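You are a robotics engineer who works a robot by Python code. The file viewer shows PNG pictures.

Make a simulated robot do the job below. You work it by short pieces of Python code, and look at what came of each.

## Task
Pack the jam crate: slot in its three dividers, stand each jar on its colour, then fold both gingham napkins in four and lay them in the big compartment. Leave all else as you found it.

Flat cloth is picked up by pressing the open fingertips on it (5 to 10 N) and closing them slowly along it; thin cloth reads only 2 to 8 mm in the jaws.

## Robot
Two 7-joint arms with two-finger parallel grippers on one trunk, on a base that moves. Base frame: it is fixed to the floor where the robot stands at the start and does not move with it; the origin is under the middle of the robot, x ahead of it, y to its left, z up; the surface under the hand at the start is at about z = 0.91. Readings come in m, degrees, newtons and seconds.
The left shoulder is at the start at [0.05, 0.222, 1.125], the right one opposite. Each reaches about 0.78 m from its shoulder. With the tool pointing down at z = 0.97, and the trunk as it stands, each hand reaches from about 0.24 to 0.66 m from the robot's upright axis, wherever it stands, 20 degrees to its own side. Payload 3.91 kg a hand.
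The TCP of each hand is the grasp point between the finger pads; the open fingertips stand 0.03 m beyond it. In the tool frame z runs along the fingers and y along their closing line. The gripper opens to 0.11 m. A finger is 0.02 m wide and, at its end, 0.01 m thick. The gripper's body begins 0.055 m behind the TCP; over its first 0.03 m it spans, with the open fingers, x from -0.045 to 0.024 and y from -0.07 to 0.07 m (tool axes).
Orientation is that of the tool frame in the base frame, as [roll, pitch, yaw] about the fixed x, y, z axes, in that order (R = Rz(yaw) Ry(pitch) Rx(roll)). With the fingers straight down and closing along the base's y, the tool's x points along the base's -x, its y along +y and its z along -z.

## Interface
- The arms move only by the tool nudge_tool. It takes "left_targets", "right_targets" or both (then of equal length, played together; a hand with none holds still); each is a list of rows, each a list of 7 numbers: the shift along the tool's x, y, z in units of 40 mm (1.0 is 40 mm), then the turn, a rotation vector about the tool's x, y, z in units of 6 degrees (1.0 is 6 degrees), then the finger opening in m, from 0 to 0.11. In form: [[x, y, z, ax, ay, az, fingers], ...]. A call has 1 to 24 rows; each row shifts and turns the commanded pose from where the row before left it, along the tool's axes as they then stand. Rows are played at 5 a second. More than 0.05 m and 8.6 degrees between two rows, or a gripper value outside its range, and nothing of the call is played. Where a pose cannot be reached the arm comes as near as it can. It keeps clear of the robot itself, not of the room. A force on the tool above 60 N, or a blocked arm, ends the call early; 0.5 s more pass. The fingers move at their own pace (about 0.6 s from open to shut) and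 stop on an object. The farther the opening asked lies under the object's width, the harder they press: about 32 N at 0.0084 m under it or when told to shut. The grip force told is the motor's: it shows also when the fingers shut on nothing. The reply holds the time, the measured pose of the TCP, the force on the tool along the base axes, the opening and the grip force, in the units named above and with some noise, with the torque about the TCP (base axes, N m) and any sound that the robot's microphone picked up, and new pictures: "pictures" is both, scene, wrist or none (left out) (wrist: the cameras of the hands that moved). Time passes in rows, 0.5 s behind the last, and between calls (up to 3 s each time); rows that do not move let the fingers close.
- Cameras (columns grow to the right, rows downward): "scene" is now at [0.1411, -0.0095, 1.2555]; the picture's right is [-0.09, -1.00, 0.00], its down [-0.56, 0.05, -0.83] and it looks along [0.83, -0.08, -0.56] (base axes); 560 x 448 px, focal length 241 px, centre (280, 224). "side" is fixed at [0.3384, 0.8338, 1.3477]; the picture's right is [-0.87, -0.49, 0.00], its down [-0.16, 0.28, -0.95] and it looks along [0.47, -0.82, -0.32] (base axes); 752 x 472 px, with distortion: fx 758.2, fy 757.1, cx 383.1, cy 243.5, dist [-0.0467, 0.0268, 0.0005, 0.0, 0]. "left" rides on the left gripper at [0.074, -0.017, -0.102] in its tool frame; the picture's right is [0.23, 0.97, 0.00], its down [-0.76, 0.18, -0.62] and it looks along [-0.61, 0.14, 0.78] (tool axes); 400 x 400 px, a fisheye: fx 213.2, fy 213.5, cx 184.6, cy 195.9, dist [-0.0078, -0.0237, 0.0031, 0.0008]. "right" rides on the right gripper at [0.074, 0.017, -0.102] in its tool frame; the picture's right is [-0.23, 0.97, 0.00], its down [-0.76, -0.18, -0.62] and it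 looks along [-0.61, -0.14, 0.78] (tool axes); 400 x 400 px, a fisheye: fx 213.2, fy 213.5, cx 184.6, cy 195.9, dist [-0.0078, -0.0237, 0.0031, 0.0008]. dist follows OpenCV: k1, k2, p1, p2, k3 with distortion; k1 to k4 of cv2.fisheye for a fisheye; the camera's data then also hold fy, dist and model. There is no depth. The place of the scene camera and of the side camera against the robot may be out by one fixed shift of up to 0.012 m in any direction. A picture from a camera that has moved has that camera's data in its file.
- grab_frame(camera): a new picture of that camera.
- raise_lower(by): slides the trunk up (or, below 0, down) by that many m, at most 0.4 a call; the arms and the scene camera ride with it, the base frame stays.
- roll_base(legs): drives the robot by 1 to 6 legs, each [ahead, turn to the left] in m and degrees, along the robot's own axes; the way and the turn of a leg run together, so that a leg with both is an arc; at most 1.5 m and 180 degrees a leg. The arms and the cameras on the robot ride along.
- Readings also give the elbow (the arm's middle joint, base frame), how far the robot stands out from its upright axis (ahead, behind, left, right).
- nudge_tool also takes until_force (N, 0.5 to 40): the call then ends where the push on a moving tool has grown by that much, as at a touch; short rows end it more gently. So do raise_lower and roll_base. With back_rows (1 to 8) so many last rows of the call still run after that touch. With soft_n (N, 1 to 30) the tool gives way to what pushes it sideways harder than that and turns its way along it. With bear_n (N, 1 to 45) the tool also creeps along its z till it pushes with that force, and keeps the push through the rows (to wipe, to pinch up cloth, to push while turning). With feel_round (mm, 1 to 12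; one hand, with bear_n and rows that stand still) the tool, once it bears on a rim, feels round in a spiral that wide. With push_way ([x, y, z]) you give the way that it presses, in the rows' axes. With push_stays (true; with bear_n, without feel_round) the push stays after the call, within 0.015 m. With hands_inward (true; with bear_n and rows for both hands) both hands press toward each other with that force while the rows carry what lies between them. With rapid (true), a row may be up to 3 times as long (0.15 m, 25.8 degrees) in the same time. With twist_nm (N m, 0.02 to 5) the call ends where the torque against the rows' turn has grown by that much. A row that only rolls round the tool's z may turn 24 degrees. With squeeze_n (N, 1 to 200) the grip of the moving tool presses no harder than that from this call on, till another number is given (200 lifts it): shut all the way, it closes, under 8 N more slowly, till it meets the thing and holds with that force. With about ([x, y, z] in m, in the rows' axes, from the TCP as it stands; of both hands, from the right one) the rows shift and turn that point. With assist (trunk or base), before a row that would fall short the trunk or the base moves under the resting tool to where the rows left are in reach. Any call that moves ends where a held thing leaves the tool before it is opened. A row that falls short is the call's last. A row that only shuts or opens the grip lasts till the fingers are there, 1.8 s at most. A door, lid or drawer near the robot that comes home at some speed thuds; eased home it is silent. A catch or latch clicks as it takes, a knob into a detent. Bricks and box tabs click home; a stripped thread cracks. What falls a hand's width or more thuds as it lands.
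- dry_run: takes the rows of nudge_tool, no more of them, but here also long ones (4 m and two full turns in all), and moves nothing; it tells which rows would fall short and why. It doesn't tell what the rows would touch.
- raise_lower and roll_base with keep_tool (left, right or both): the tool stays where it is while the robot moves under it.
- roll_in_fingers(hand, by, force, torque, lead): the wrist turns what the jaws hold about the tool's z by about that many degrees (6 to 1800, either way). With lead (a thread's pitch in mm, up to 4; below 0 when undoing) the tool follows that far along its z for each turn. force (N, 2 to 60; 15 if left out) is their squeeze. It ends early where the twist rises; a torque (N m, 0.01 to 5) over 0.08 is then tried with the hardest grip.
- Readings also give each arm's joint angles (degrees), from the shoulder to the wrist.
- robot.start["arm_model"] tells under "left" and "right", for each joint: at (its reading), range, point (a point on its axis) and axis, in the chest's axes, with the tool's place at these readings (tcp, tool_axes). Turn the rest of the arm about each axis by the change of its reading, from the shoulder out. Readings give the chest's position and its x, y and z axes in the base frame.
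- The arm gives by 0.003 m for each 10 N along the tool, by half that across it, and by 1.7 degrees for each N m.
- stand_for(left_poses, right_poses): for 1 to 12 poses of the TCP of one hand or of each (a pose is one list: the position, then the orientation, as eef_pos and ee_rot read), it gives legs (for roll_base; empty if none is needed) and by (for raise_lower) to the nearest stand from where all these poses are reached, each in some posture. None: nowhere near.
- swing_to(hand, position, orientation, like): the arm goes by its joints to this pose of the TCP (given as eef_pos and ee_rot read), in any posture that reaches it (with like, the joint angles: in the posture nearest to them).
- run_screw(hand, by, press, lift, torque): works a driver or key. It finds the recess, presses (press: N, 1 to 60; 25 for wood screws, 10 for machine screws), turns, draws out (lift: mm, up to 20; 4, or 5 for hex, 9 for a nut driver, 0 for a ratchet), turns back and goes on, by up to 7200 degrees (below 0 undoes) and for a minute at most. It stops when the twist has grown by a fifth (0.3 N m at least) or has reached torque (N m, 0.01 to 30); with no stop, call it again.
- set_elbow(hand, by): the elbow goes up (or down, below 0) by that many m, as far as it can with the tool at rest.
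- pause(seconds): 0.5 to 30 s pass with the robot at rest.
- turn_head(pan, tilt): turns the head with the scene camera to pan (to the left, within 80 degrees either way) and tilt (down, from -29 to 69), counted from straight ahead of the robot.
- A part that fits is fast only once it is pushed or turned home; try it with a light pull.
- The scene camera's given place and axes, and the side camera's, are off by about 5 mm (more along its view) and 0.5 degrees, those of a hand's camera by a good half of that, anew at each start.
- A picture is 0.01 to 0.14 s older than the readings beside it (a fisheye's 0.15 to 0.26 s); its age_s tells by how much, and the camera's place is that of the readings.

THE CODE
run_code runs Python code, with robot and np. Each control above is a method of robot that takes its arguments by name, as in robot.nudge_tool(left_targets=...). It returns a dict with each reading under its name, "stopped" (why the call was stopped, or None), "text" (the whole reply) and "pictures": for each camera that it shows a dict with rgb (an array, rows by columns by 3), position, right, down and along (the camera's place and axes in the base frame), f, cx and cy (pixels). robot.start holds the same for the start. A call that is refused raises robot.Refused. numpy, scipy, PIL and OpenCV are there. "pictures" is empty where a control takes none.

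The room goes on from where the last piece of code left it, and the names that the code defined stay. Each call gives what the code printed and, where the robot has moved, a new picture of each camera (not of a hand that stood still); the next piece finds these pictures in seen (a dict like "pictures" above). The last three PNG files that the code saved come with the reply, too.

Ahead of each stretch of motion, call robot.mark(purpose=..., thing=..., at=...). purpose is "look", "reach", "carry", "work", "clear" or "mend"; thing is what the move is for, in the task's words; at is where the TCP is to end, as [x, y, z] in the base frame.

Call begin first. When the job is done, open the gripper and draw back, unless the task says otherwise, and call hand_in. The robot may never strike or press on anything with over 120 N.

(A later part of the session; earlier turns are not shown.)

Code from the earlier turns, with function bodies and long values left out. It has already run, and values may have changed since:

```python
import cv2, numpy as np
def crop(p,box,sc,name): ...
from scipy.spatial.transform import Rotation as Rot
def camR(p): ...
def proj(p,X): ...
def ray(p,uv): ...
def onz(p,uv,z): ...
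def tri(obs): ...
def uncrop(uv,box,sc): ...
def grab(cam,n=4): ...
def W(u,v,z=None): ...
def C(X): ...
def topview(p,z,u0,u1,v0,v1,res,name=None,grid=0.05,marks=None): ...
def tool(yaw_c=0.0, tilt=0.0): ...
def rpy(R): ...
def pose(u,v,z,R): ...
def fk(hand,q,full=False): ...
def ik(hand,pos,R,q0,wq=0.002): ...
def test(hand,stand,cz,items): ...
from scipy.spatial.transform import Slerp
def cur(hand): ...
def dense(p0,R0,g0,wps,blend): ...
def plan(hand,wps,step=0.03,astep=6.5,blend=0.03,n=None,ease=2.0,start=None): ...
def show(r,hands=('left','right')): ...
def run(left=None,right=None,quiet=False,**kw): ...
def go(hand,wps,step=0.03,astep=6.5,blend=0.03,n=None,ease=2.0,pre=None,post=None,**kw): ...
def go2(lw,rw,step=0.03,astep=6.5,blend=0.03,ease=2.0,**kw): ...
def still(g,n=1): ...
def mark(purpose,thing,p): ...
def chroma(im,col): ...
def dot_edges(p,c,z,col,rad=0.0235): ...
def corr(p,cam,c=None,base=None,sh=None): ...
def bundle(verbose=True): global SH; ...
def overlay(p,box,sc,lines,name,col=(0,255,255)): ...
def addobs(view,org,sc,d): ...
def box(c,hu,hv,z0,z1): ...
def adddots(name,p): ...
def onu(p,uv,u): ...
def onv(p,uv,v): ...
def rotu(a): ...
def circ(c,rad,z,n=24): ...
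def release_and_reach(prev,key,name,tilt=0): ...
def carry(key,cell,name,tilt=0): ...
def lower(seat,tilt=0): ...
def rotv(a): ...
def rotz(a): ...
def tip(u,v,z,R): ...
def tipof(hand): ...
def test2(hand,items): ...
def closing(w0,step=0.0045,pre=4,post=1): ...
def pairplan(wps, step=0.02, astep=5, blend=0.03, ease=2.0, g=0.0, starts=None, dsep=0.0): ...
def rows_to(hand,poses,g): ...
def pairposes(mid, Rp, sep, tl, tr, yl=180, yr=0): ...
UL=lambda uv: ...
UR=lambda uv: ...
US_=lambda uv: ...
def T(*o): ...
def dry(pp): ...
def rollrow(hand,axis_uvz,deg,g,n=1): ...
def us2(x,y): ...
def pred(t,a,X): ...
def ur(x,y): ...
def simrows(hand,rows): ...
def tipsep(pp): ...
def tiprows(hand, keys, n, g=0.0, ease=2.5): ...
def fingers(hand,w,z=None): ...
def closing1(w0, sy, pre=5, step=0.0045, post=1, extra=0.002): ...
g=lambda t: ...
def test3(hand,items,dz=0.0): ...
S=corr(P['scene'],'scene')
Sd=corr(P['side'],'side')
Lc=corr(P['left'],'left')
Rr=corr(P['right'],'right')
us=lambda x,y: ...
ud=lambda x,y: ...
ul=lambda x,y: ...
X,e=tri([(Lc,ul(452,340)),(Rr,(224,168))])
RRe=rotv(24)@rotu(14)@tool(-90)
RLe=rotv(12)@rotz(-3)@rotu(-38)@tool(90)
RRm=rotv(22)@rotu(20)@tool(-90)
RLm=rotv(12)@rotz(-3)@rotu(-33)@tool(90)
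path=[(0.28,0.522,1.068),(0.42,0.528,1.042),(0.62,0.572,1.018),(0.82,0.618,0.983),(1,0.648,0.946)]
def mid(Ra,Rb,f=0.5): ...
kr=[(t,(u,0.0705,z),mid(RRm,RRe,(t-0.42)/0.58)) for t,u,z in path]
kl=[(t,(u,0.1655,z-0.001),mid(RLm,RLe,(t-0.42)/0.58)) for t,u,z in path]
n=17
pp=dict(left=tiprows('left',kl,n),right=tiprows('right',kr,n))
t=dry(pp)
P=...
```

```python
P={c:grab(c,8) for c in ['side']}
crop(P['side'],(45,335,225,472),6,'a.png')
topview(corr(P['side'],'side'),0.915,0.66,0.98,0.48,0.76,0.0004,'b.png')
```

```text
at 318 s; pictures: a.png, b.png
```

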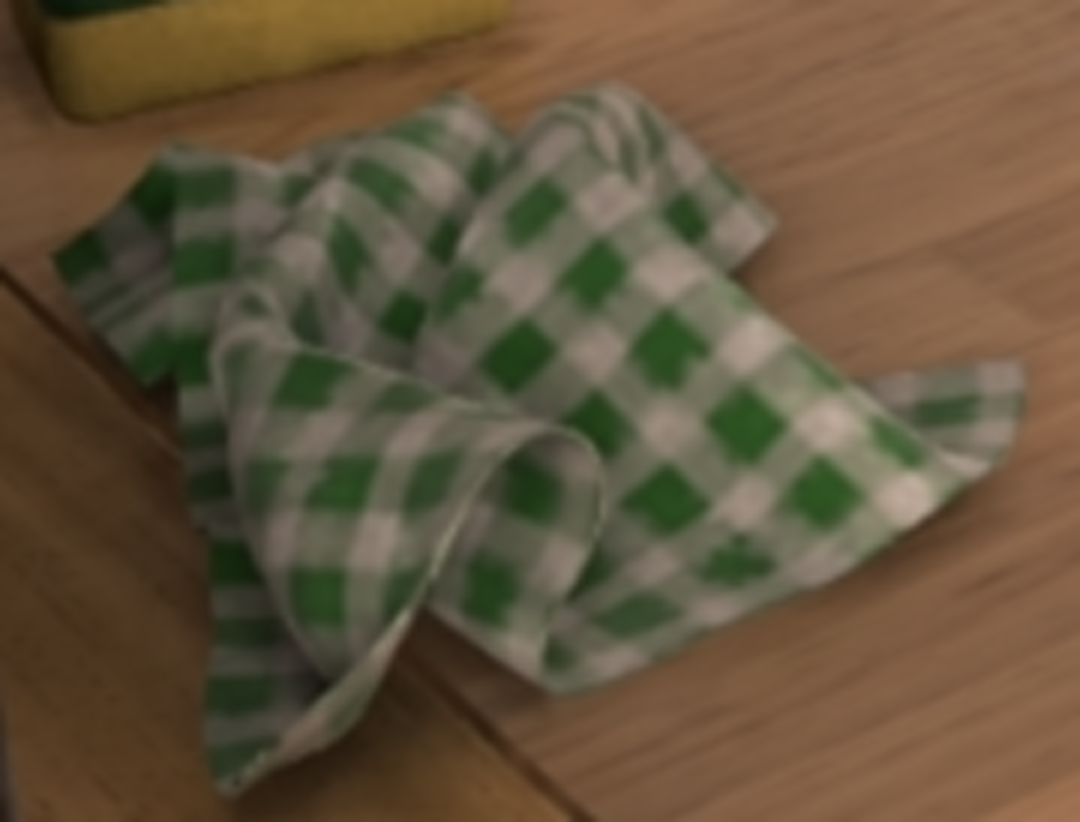

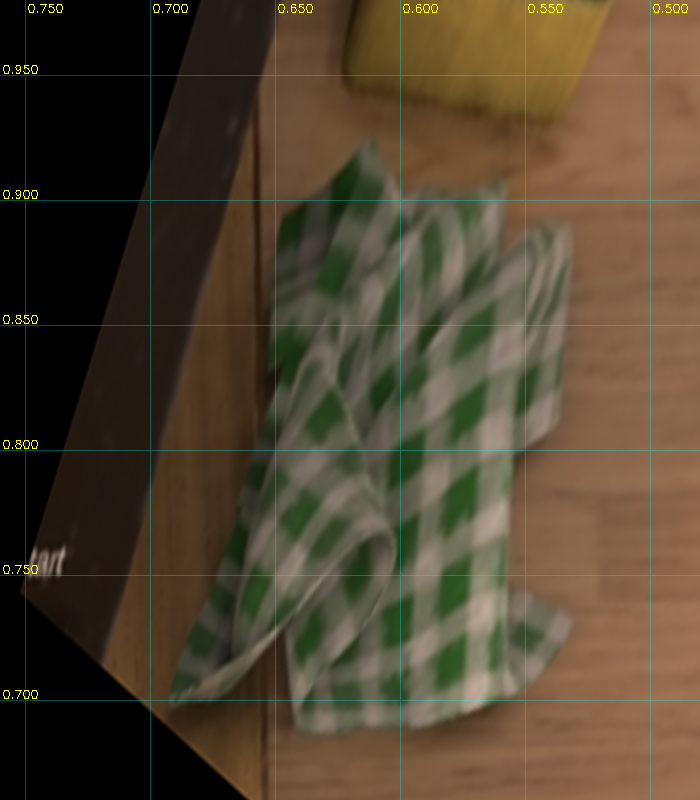

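```python
def tilted(yaw,az,th):
    # hand of this yaw, wrist leaning th degrees towards azimuth az (counter frame)
    return rotz(az)@rotv(th)@rotz(-az)@tool(yaw)
for th in (35,40,45):
    R=tilted(-135,225,th)
    test3('right',[(tip(0.66,0.3,1.03,R),R),(tip(0.735,0.54,0.917,R),R)])
for yaw,th in ((0,20),(0,28),(20,25),(-20,25)):
    R=tilted(yaw,180+yaw,th)
    test3('left',[(tip(0.66,0.5,1.03,R),R),(tip(0.715,0.675,0.915,R),R)])
```

```text
right [0.6478 0.2878 1.0546] [  99.   40.  -97.  115. -113.   65.   57.] err 0.0 0.0
right [0.7228 0.5278 0.9416] [  80.  -17.  -92.   29. -111.   50.   28.] err 0.0 0.0
right [0.6464 0.2864 1.053 ] [  96.   42.  -95.  119. -121.   64.   60.] err 0.0 0.0
right [0.7214 0.5264 0.94  ] [  79.  -12.  -95.   40. -119.   46.   38.] err 0.0 0.0
right [0.645  0.285  1.0512] [  91.   44.  -93.  122. -129.   63.   63.] err 0.0 0.0
right [0.72   0.525  0.9382] [  78.   -8.  -95.   47. -128.   43.   47.] err 0.0 0.0
left [0.6497 0.5    1.0582] [ 107.   31. -106.   87.  -87.   67. -144.] err 0.0 0.0
left [0.7047 0.675  0.9432] [  88.   31. -103.   55.  -90.   55. -170.] err 13.1 6.3
left [0.6459 0.5    1.0565] [ 109.   35. -109.   95.  -95.   59. -137.] err 0.0 0.0
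left [0.7009 0.675  0.9415] [  88.   36. -105.   60.  -90.   46. -170.] err 7.1 3.7
left [0.6481 0.4957 1.0572] [ 112.   28. -114.   92.  -94.   65. -115.] err 0.0 0.0
left [0.7031 0.6707 0.9422] [  92.   29. -113.   54.  -87.   51. -152.] err 0.0 0.0
left [0.6481 0.5043 1.0572] [ 102.   37. -100.   88.  -85.   63. -168.] err 0.0 0.0
left [0.7031 0.6793 0.9422] [  98.   36. -124.   70.  -90.   35. -170.] err 29.0 17.1
at 318 s; pictures: none, as the robot has not moved
```

```python
La=cur('left')[1]; Ra=cur('right')[1]; tl=np.array(tipof('left')); tr=np.array(tipof('right'))
zl=C(La[:,2]); zr=C(Ra[:,2]); du=np.array([0.006,0,0])
kl=[(0.3,tuple(tl),La),(0.62,tuple(tl+du-zl*0.022),La),(1,tuple(tl+du-zl*0.04+np.array([-0.01,0.01,0.03])),La)]
kr=[(0.3,tuple(tr),Ra),(0.62,tuple(tr+du-zr*0.022),Ra),(1,tuple(tr+du-zr*0.04+np.array([-0.01,0.01,0.03])),Ra)]
n=8
pp=dict(left=tiprows('left',kl,n,g=0.02,ease=0.5),right=tiprows('right',kr,n,g=0.026,ease=0.5))
t=dry(pp); print(t)
if t.startswith('every'):
    mark('clear','red napkin',tip(*kl[-1][1],La))
    r=run(**pp)
    P={c:grab(c,3) for c in ['scene','right','left','side']}
    crop(P['scene'],(320,230,540,448),4,'a.png')
    topview(corr(P['left'],'left'),0.935,0.48,0.72,0.0,0.23,0.0003,'b.png')
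```

```text
every row is in reach
left uvz [0.6572 0.2189 1.028 ] rot [26.8 31.4 99.1] F [ 0.8 -0.8  0.9] T [ 0.22 -0.2  -0.1 ] w 0.0197 gf 0.1 q [ 90.  -8. -95.  41. -47.  79. -64.]
right uvz [0.6718 0.0631 1.0377] rot [-19.9  19.4 -96.4] F [-0.6 -1.8 -1.7] T [ 0.23  0.11 -0.17] w 0.0262 gf 0.1 q [ 96.  60. -96.  85. -60.  96. -41.]
  >> left joints allow a turn about the tool's z of: [110.0, -250.0]
  >> right joints allow a turn about the tool's z of: [220.0, -130.0]
  t 320.6 chest z 1.1922
at 321 s; pictures: scene, right, left, side, a.png, b.png
```

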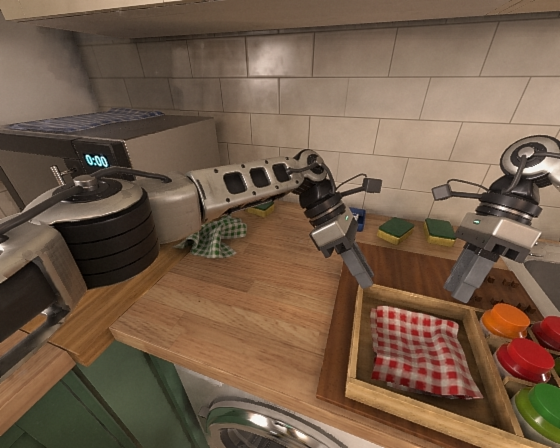

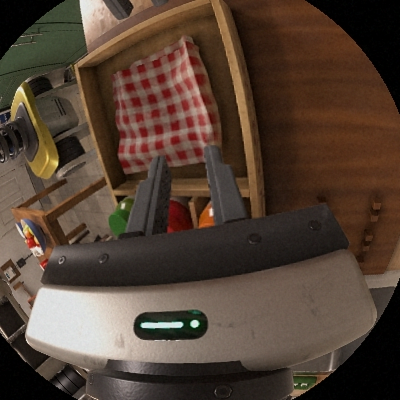

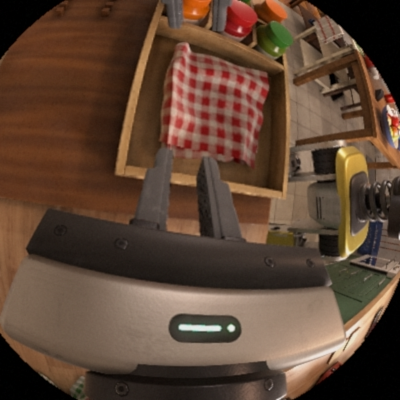

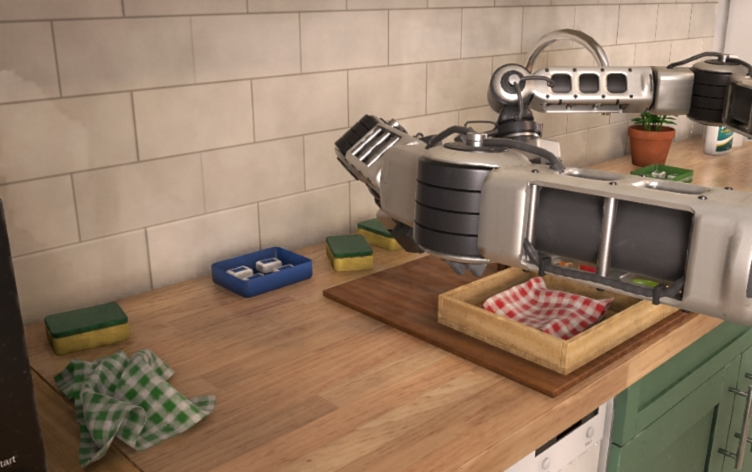

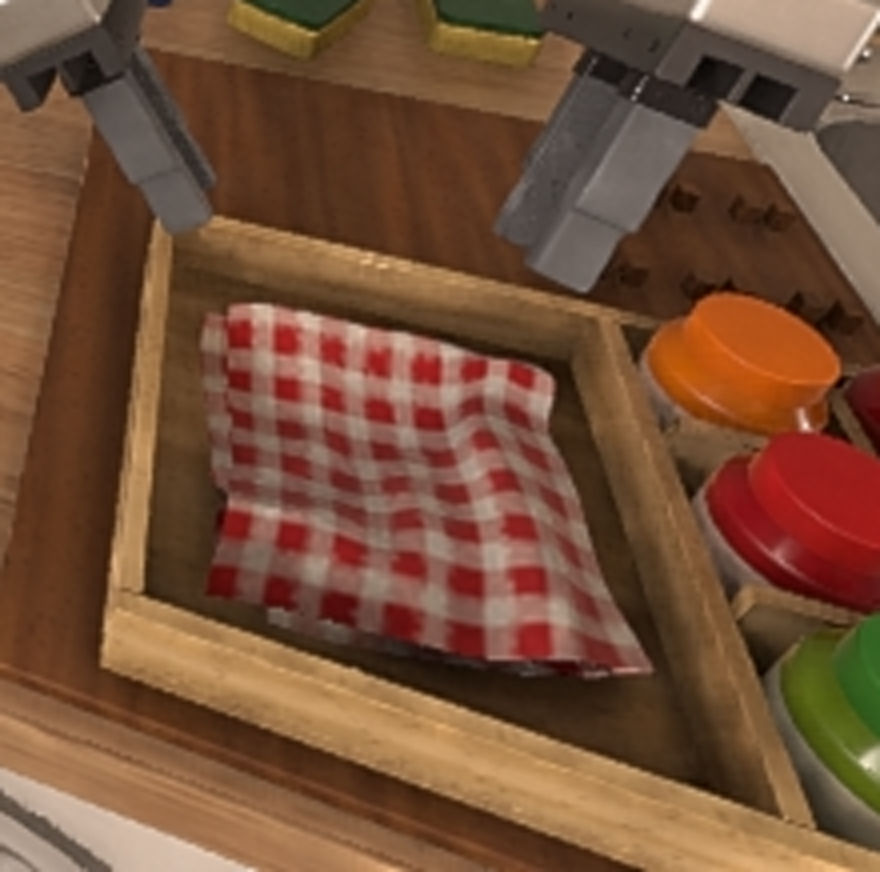

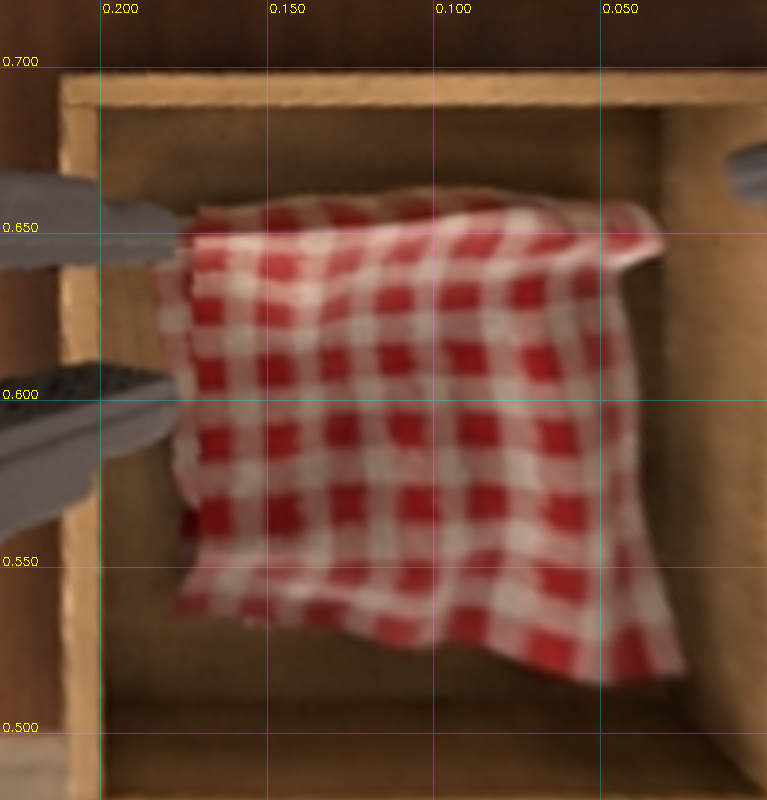

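```python
P={c:grab(c,5) for c in ['scene','right','left','side']}
crop(P['side'],(460,260,640,360),6,'a.png')
crop(P['right'],(100,20,240,190),6,'b.png')
S=corr(P['scene'],'scene'); Sd=corr(P['side'],'side'); Lc=corr(P['left'],'left'); Rr=corr(P['right'],'right')
us=lambda x,y: uncrop((x,y),(320,230,540,448),4)
def tv(x,y): return proj(Lc,W(0.72-y*0.0003,0.23-x*0.0003,0.935))[0]
for k,a,b in [('ridge left',(228,305),(193,240)),('ridge right',(553,378),(662,245)),('near right',(653,672),(686,672)),('near left',(207,594),(175,612))]:
    X,e=tri([(S,us(*a)),(Lc,tv(*b))]); print(k,C(X),e)
```

```text
ridge left [0.6503 0.1755 0.9442] [array([0.6, 0.1]), array([-0.2,  1.1])]
ridge right [0.6504 0.0469 0.9505] [array([ 0.7, -0.2]), array([-0.1,  0.8])]
near right [0.5344 0.044  0.9528] [array([ 2. , -0.3]), array([-0.3,  1.5])]
near left [0.5272 0.1765 0.9228] [array([1.2, 0.3]), array([-0.2,  1.2])]
at 321 s; pictures: a.png, b.png
```

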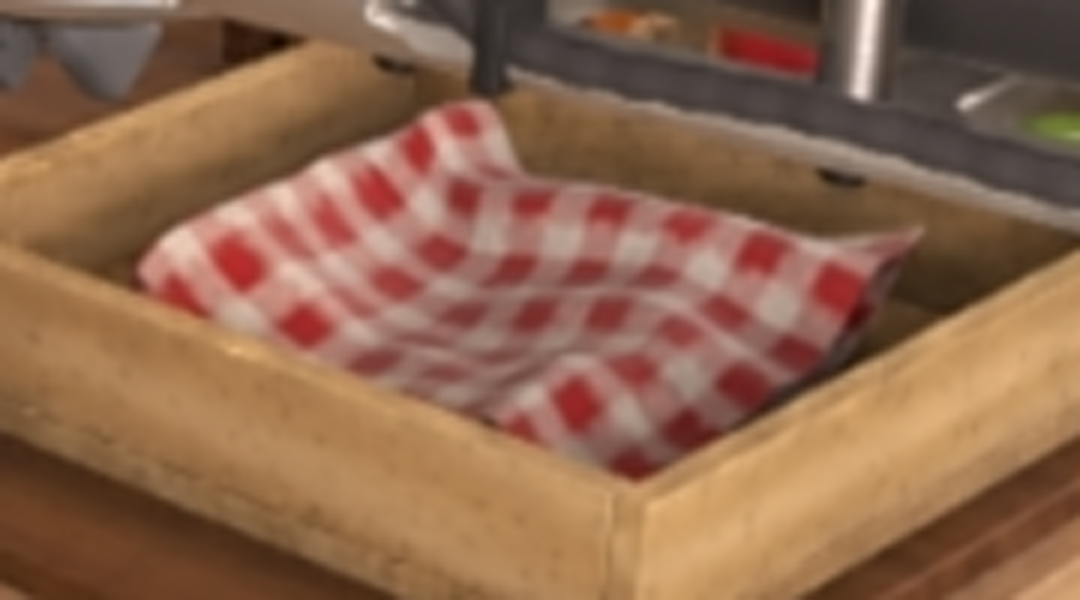

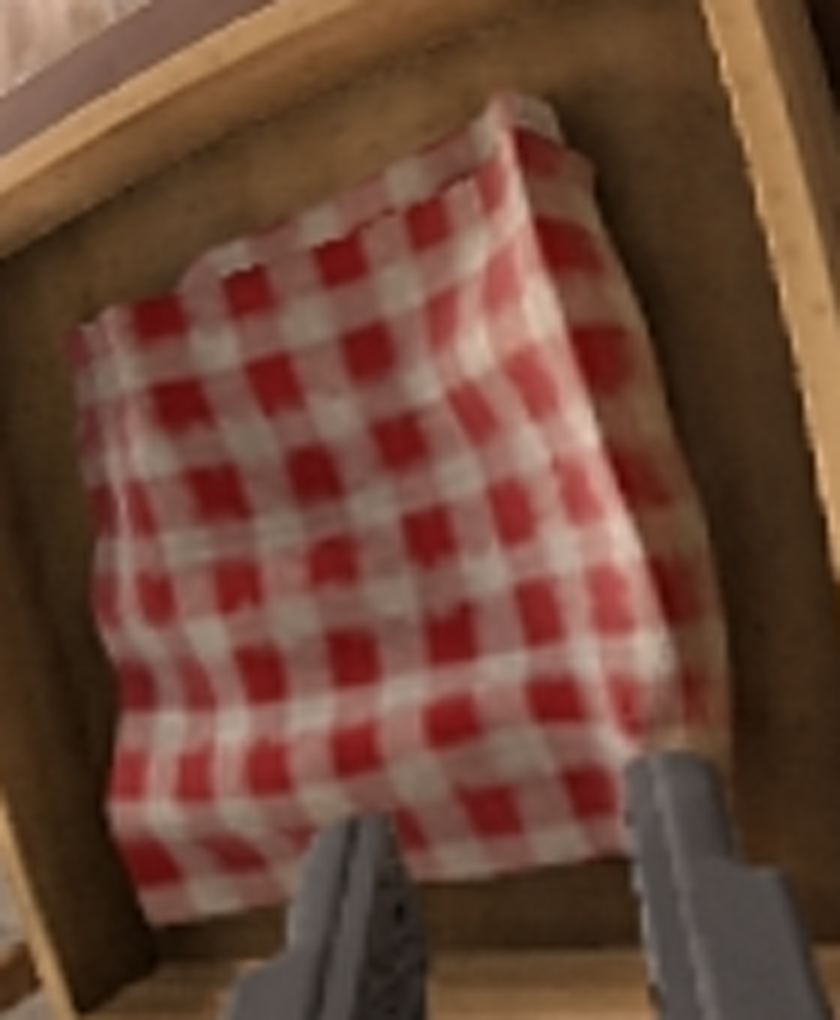

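```python
RLg=tilted(22,202,24); RRg=tilted(-135,225,38)
La=cur('left')[1]; Ra=cur('right')[1]
kl=[(0.35,(0.635,0.36,1.045),mid(La,RLg,0.35)),(0.75,(0.645,0.57,1.035),mid(La,RLg,0.85)),(1,(0.675,0.655,0.985),RLg)]
kr=[(0.35,(0.655,0.17,1.055),mid(Ra,RRg,0.35)),(0.75,(0.675,0.38,1.025),mid(Ra,RRg,0.85)),(1,(0.705,0.50,0.97),RRg)]
n=20
pp=dict(left=tiprows('left',kl,n,g=0.038),right=tiprows('right',kr,n,g=0.038))
print(tipsep(pp),np.abs(np.array(pp['left'])).max(0),np.abs(np.array(pp['right'])).max(0)); t=dry(pp); print(t)
if t.startswith('every'):
    mark('reach','green napkin',tip(*kl[-1][1],RLg))
    r=run(**pp)
    P={c:grab(c,5) for c in ['scene','right','left','side']}
    print(tipof('left'),tipof('right'))
    crop(P['left'],(40,20,320,240),4,'a.png')
    crop(P['right'],(40,20,320,240),4,'b.png')
    crop(P['scene'],(160,195,270,275),9,'c.png')
```

```text
[0.133 0.141 0.153 0.164 0.173 0.181 0.189 0.195 0.2   0.202 0.203 0.201 0.199 0.195 0.189 0.183 0.176 0.167 0.161 0.159] [0.6136 0.4922 0.5274 0.0291 0.7372 0.8236 0.038 ] [0.6016 0.351  0.6686 0.4777 0.378  0.3592 0.038 ]
every row is in reach
left uvz [0.665  0.6502 1.0116] rot [ -7.5 -22.9  23.3] F [-0.   1.7  1.7] T [-0.17  0.03 -0.02] w 0.0378 gf 0.0 q [ 100.   38. -109.   73.  -94.   61. -140.]
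right uvz [0.6927 0.4864 0.9943] rot [  13.    35.9 -130.9] F [1.  0.3 0.2] T [-0.18  0.14  0.13] w 0.0381 gf 0.0 q [  92.    0. -104.   66. -112.   52.   53.]
  >> left joints allow a turn about the tool's z of: [30.0, -310.0]
  >> right joints allow a turn about the tool's z of: [150.0, -230.0]
  t 325.1 chest z 1.1932
[0.6763 0.6547 0.9842] [0.7057 0.4995 0.9706]
at 325 s; pictures: scene, right, left, side, a.png, b.png, c.png
```

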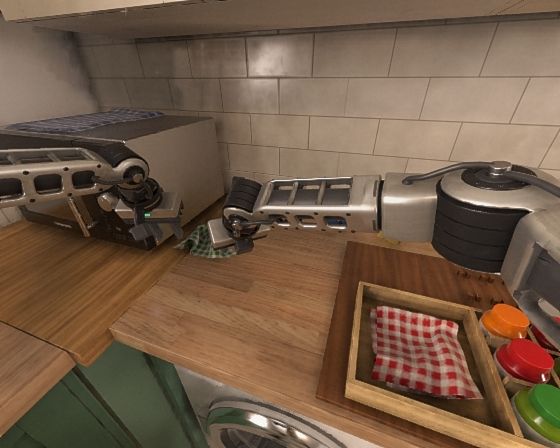

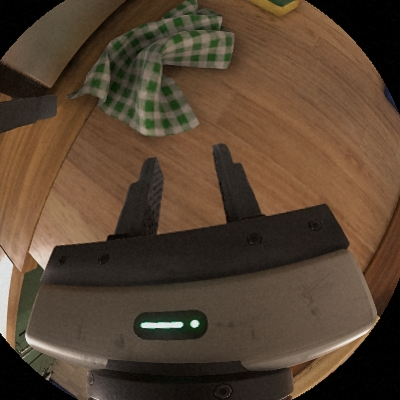

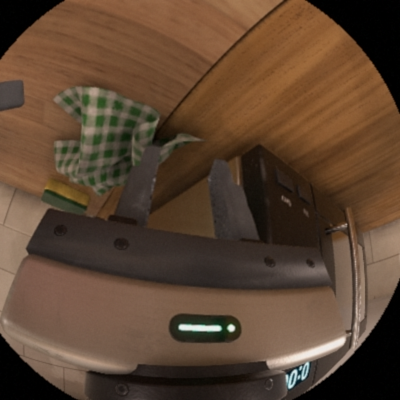

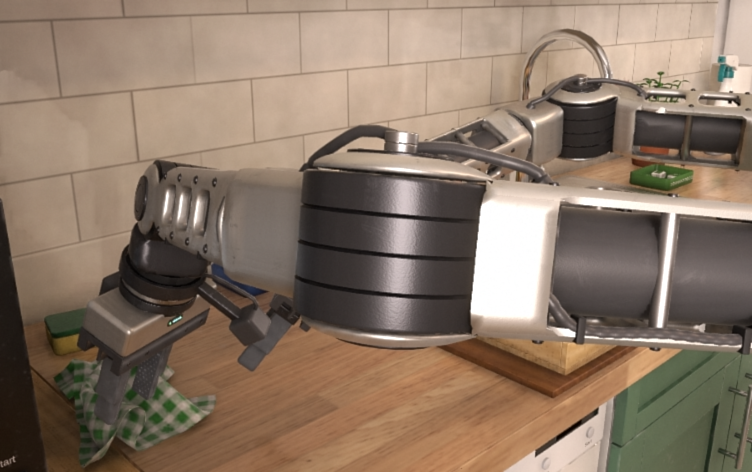

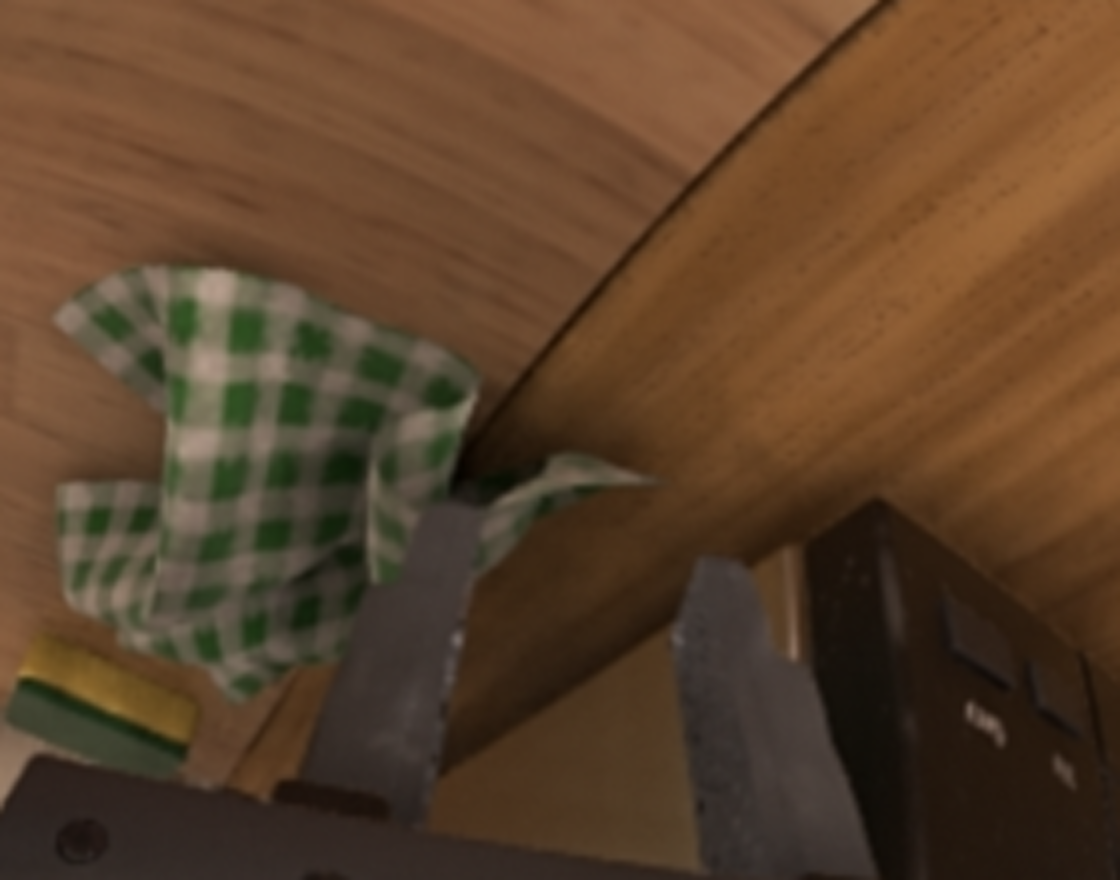

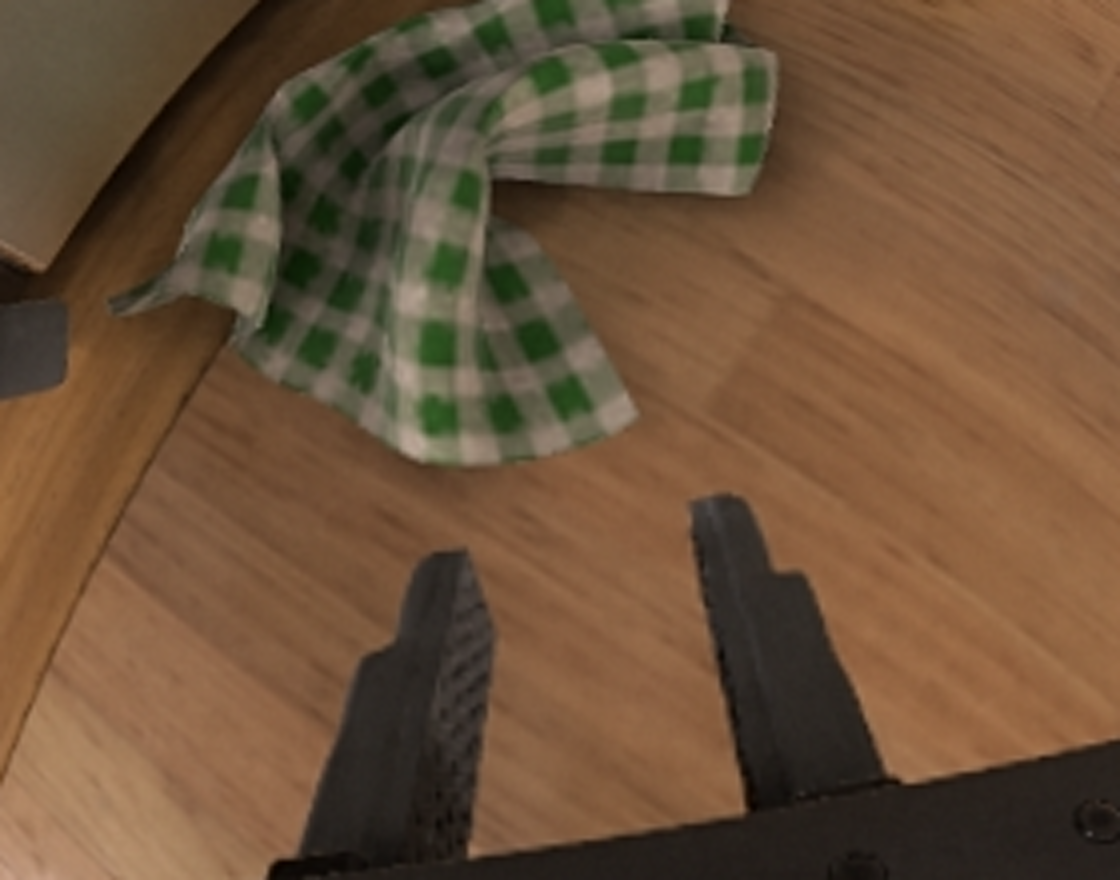

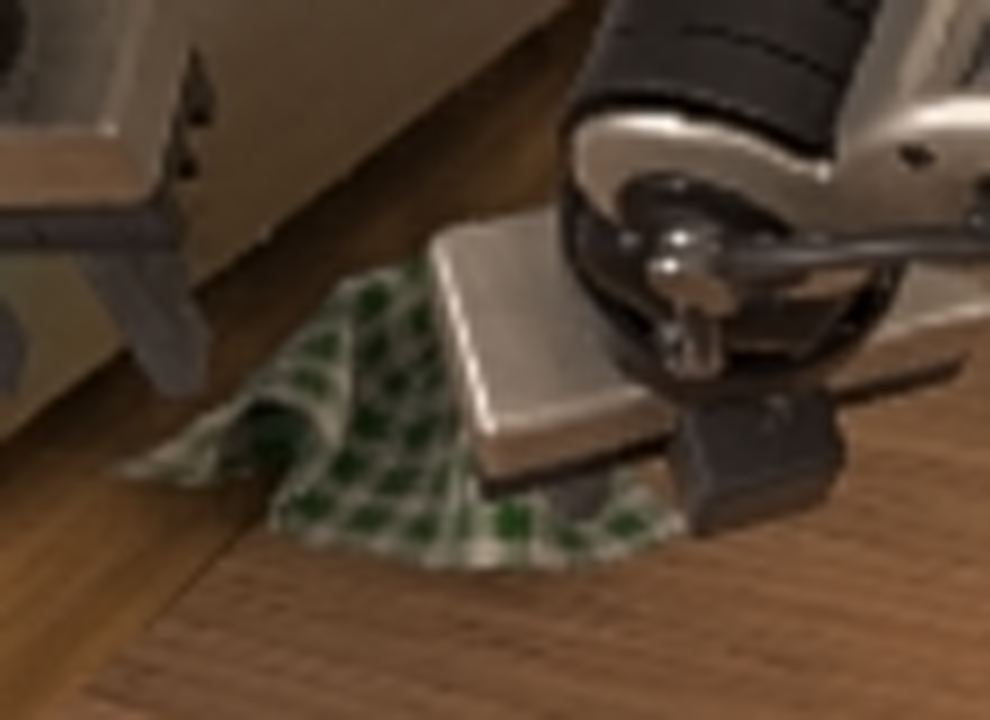

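```python
S=corr(P['scene'],'scene'); Sd=corr(P['side'],'side'); Lc=corr(P['left'],'left'); Rr=corr(P['right'],'right')
us=lambda x,y: uncrop((x,y),(160,195,270,275),9)
ud=lambda x,y: uncrop((x,y),(45,335,225,472),6)
ul=lambda x,y: uncrop((x,y),(40,20,320,240),4)
ur=ul
def T(k,**kw):
    cams={'s':(S,us),'d':(Sd,ud),'l':(Lc,ul),'r':(Rr,ur)}
    X,e=tri([(cams[c][0],cams[c][1](*xy)) for c,xy in kw.items()]); print(k,C(X),e); return C(X)
T('NR corner',l=(55,320),r=(638,413),d=(1024,363))
T('NR sq1',l=(112,322),r=(570,398),d=(950,410))
T('sq3',l=(183,318),r=(435,415),d=(895,442))
T('white ridge',l=(218,288),r=(412,445),d=(905,500))
T('sq4',l=(248,330),r=(365,370),d=(825,492))
T('near foot',l=(480,385),r=(232,340),d=(555,690),s=(272,515))
T('NL corner',l=(658,483),r=(110,305),d=(228,797),s=(112,472))
T('NL bend',l=(560,457),d=(345,735),s=(215,485))
T('arch top',d=(560,430),s=(290,395))
print(C(np.array(Lc['position'])),C(np.array(Rr['position'])))
crop(P['left'],(130,115,220,185),12,'a.png')
crop(P['right'],(55,40,135,120),12,'b.png')
crop(P['side'],(60,375,160,472),10,'c.png')
```

```text
NR corner [0.7501 0.523  0.9071] [array([ 0.7, -3.1]), array([0.8, 0.7]), array([-2.9, -2.5])]
NR sq1 [0.7445 0.5409 0.9061] [array([ 0.8, -2.6]), array([0.6, 0.4]), array([-2. , -2.1])]
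sq3 [0.7205 0.5639 0.9191] [array([ 1.3, -2.4]), array([0.7, 0.3]), array([-1.5, -2.2])]
white ridge [0.7117 0.5679 0.9129] [array([ 0.8, -3.4]), array([ 0.5, -0.4]), array([-1.9, -2.2])]
sq4 [0.7175 0.5826 0.9198] [array([ 2.3, -0.1]), array([2.7, 5.5]), array([-4.5, -3.7])]
near foot [0.7064 0.6396 0.9105] [array([ 2.1, -2.8]), array([-0.9,  2.8]), array([-5.4, -3.6]), array([1.5, 0. ])]
NL corner [0.7    0.6924 0.9174] [array([ 3. , -3.3]), array([-0.4, -0.7]), array([-1.6, -3.4]), array([1. , 0.2])]
NL bend [0.7139 0.6689 0.9106] [array([ 2.3, -4.1]), array([-2.1, -3. ]), array([ 0.6, -0.5])]
arch top [0.7072 0.629  0.9529] [array([-1.2, -2.1]), array([-0.1,  1. ])]
[0.5701 0.5936 1.0751] [0.7016 0.4734 1.1195]
at 325 s; pictures: a.png, b.png, c.png
```

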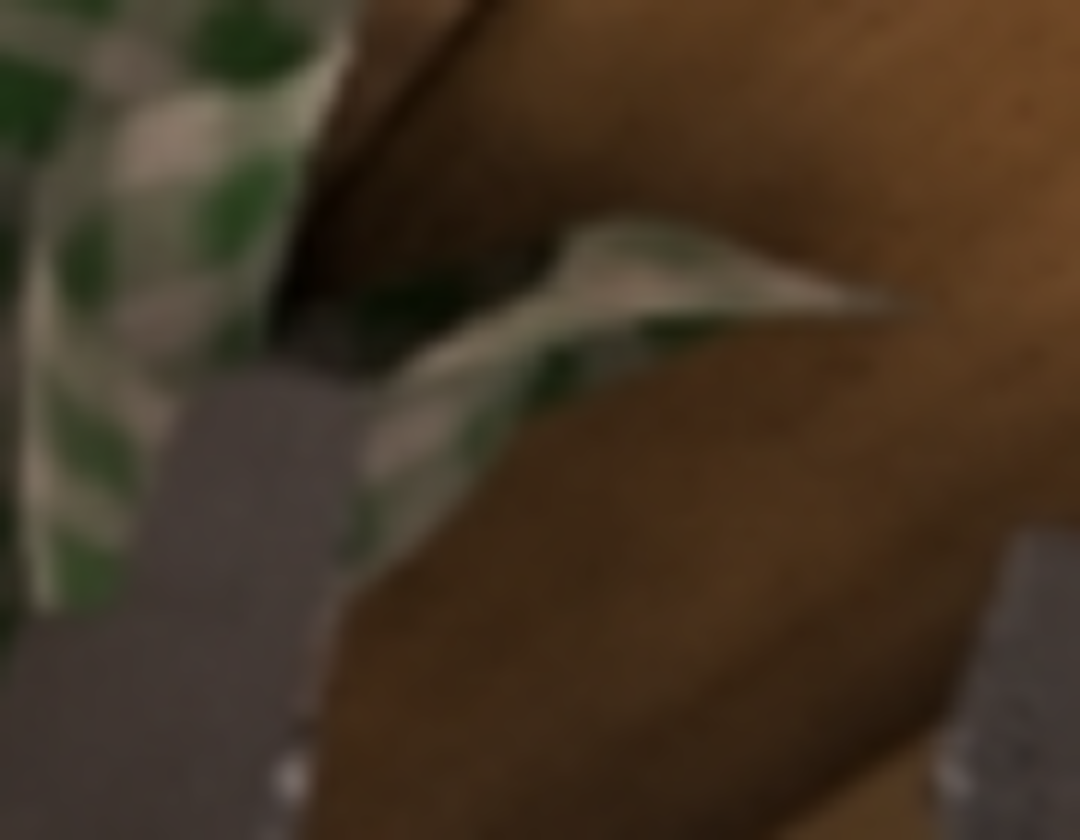

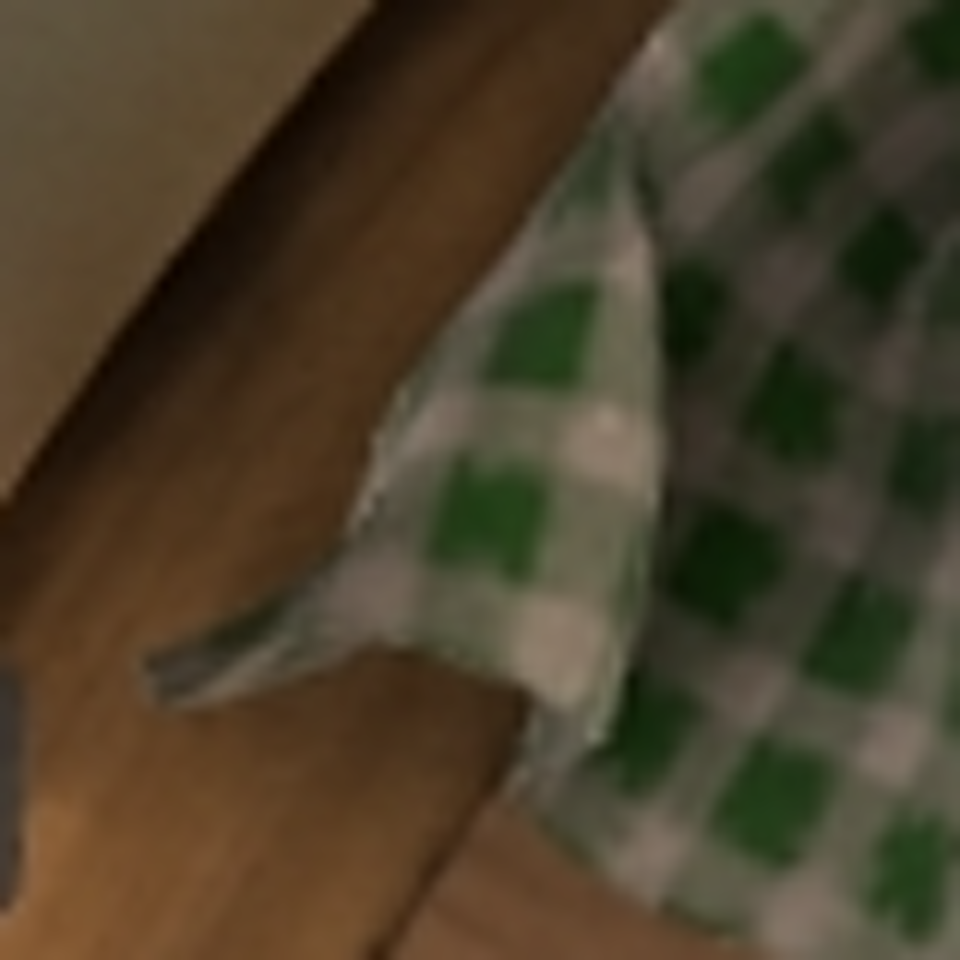

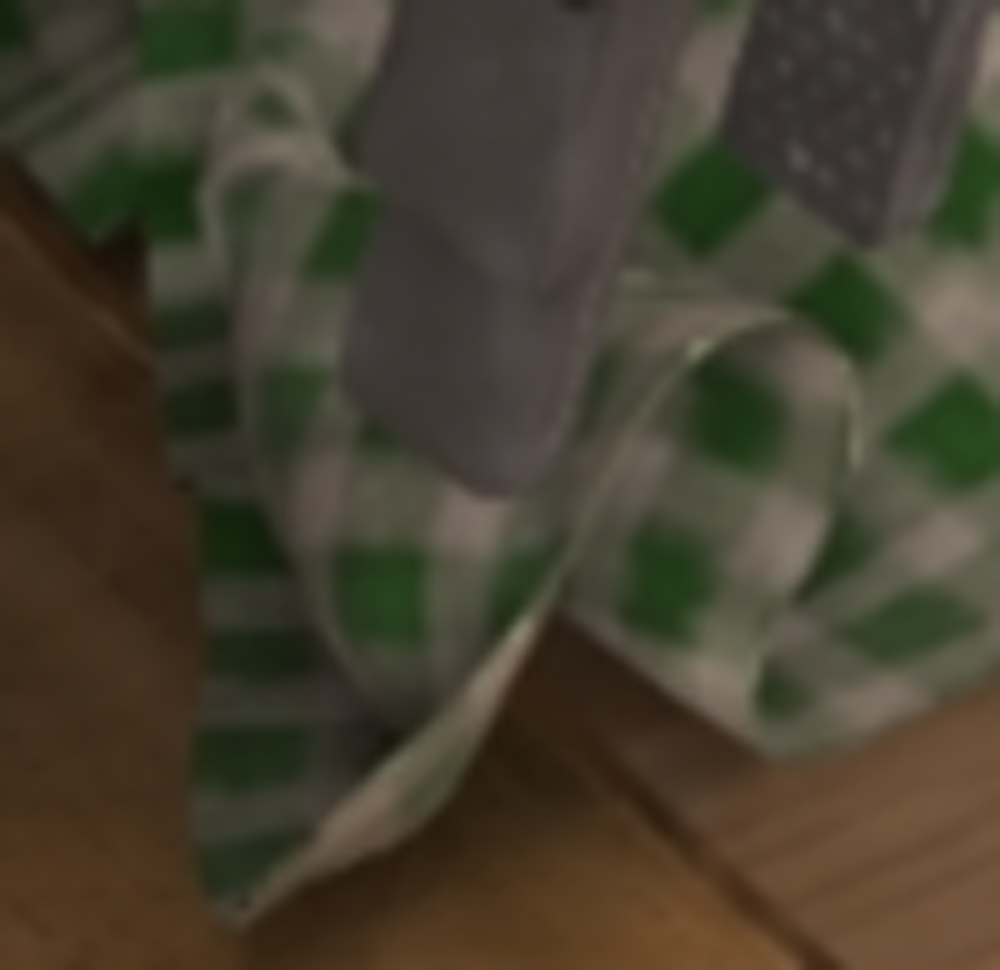

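```python
ud2=lambda x,y: uncrop((x,y),(60,375,160,472),10)
ul2=lambda x,y: uncrop((x,y),(130,115,220,185),12)
ur2=lambda x,y: uncrop((x,y),(55,40,135,120),12)
def dens(pts,n=200):
    pts=np.array(pts,float); s=np.r_[0,np.cumsum(np.linalg.norm(np.diff(pts,axis=0),axis=1))]; t=np.linspace(0,s[-1],n)
    return np.c_[np.interp(t,s,pts[:,0]),np.interp(t,s,pts[:,1])]
def curve(pa,A,pb,B):
    out=[]
    for a in A:
        best=None
        for b in dens(B):
            X,e=tri([(pa,a),(pb,b)]); er=np.abs(np.array(e)).sum()
            if best is None or er<best[0]: best=(er,C(X))
        out.append(best)
    return out
hemS=[ud2(*p) for p in [(235,920),(330,825),(430,735),(535,615),(600,470)]]
hemR=[ur2(*p) for p in [(150,690),(250,655),(340,640),(400,645),(520,690)]]
hemL=[ul2(*p) for p in [(915,315),(740,310),(560,295),(450,335),(380,385)]]
hemC=[us(*p) for p in [(112,472),(170,440),(245,398),(290,395)]]
for nm,pb,Bc in (('right',Rr,hemR),('left',Lc,hemL),('scene',S,hemC)):
    print(nm)
    for e,X in curve(Sd,hemS,pb,Bc): print('  ',X,round(e,1))
print('left edge',[C(onz(Sd,ud2(*p),0.912)) for p in [(200,880),(195,740),(195,560)]])
topview(Rr,0.9115,0.68,0.80,0.49,0.62,0.00017,'a.png',grid=0.01)
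topview(Sd,0.9115,0.68,0.80,0.49,0.62,0.00017,'b.png',grid=0.01)
```

```text
right
   [0.6995 0.691  0.9142] 0.0
   [0.7094 0.6778 0.9136] 0.0
   [0.7141 0.6655 0.9159] 0.0
   [0.715  0.6534 0.9237] 0.0
   [0.7121 0.6463 0.9383] 0.0
left
   [0.7015 0.6923 0.9169] 9.1
   [0.6921 0.6852 0.9284] 8.4
   [0.6827 0.6782 0.9395] 8.4
   [0.6723 0.6703 0.953 ] 6.1
   [0.6944 0.653  0.9491] 0.0
scene
   [0.6965 0.6926 0.9182] 3.3
   [0.6899 0.6844 0.9267] 0.5
   [0.6859 0.6754 0.934 ] 0.0
   [0.6863 0.664  0.9418] 0.0
   [0.6961 0.6523 0.948 ] 0.0
left edge [array([[0.7114, 0.6899, 0.912 ]]), array([[0.7348, 0.6809, 0.912 ]]), array([[0.7667, 0.6681, 0.912 ]])]
at 325 s; pictures: a.png, b.png
```

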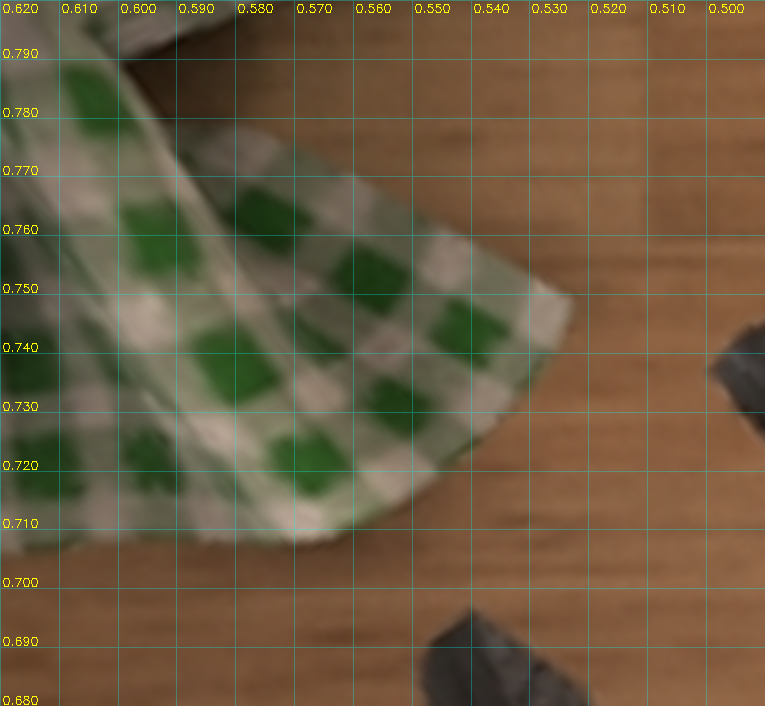

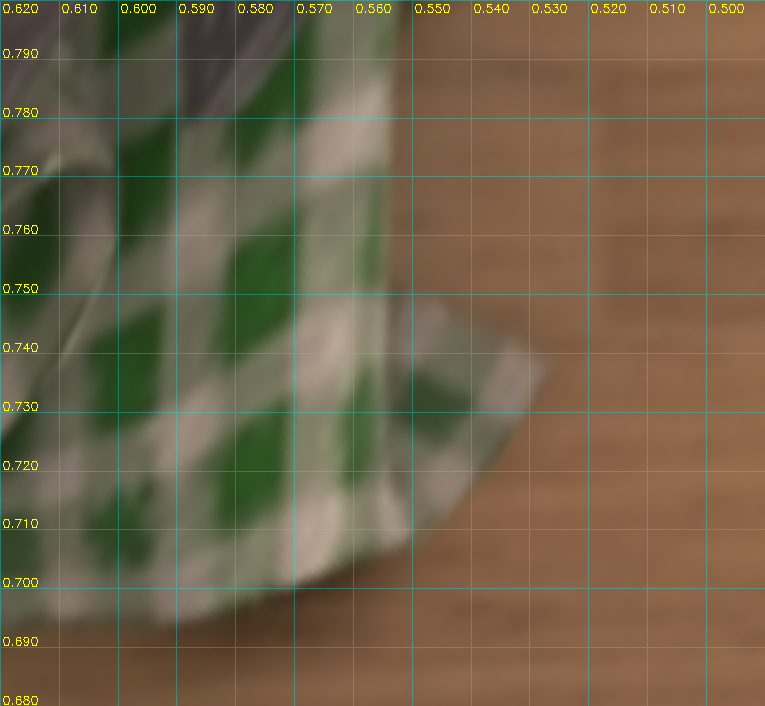

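```python
print('microwave corner',C(onz(Lc,ul(880,500),0.92)))
RG=tilted(108,186,34); cy=C(RG[:,1]); cy=cy*np.sign(cy[2]); print(cy,C(RG[:,2]))
F=np.array([0.705,0.679,0.921]); wo=0.034
La=cur('left')[1]
kl=[(0.65,tuple(np.array([0.648,0.662,0.958])+cy*wo/2),mid(La,RG,0.9)),(0.85,tuple(np.array([0.662,0.668,0.94])+cy*wo/2),RG),(1,tuple(np.array([0.68,0.673,0.924])+cy*wo/2),RG)]
rows=tiprows('left',kl,17,g=wo,ease=1.5)
print(np.abs(np.array(rows)).max(0)); t=robot.dry_run(left_targets=rows)['text']; print(t)
```

```text
microwave corner [[0.6682 0.7398 0.92  ]]
[0.7847 0.2915 0.547 ] [ 0.5561  0.0585 -0.829 ]
[0.0579 0.0817 0.2616 0.205  0.0036 1.2923 0.034 ]
every row is in reach
at 325 s; pictures: scene, side
```

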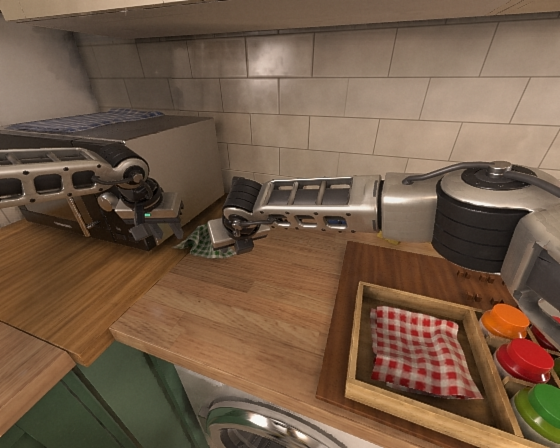

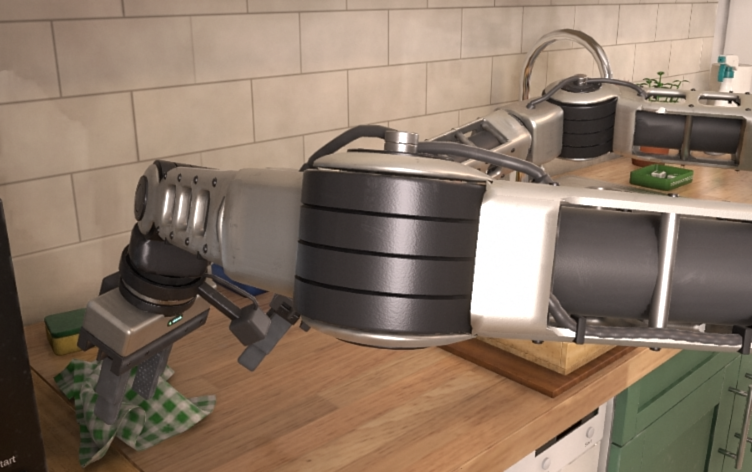

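```python
crop(P['scene'],(90,130,240,270),7,'a.png')
crop(P['left'],(200,120,380,400),4,'b.png')
for z in (0.91,0.92,0.925):
    print(z,'scene',C(onz(S,(152,250),z)),C(onz(S,(156,246),z)),C(onz(S,(222,196),z)),'left',C(onz(Lc,ul(880,500),z)),C(onz(Lc,ul(805,545),z)),C(onz(Lc,ul(445,775),z)),'right',C(onz(Rr,ur(42,272),z)),C(onz(Rr,ur(260,0),z)),'side',C(onz(Sd,(45,462),z)))
```

```text
0.91 scene [[0.6781 0.7459 0.91  ]] [[0.6961 0.7492 0.91  ]] [[1.0435 0.7502 0.91  ]] left [[0.6745 0.7492 0.91  ]] [[0.7039 0.7482 0.91  ]] [[0.9501 0.747  0.91  ]] right [[0.6968 0.7452 0.91  ]] [[0.8301 0.7462 0.91  ]] side [[0.7377 0.7132 0.91  ]]
0.92 scene [[0.6688 0.7333 0.92  ]] [[0.6863 0.7365 0.92  ]] [[1.025  0.7375 0.92  ]] left [[0.6682 0.7398 0.92  ]] [[0.6958 0.7388 0.92  ]] [[0.9271 0.7377 0.92  ]] right [[0.697  0.7323 0.92  ]] [[0.824  0.7331 0.92  ]] side [[0.7219 0.7174 0.92  ]]
0.925 scene [[0.6641 0.727  0.925 ]] [[0.6814 0.7302 0.925 ]] [[1.0158 0.7311 0.925 ]] left [[0.665 0.735 0.925]] [[0.6918 0.7341 0.925 ]] [[0.9156 0.7331 0.925 ]] right [[0.6971 0.7258 0.925 ]] [[0.8209 0.7266 0.925 ]] side [[0.714  0.7195 0.925 ]]
at 325 s; pictures: a.png, b.png
```

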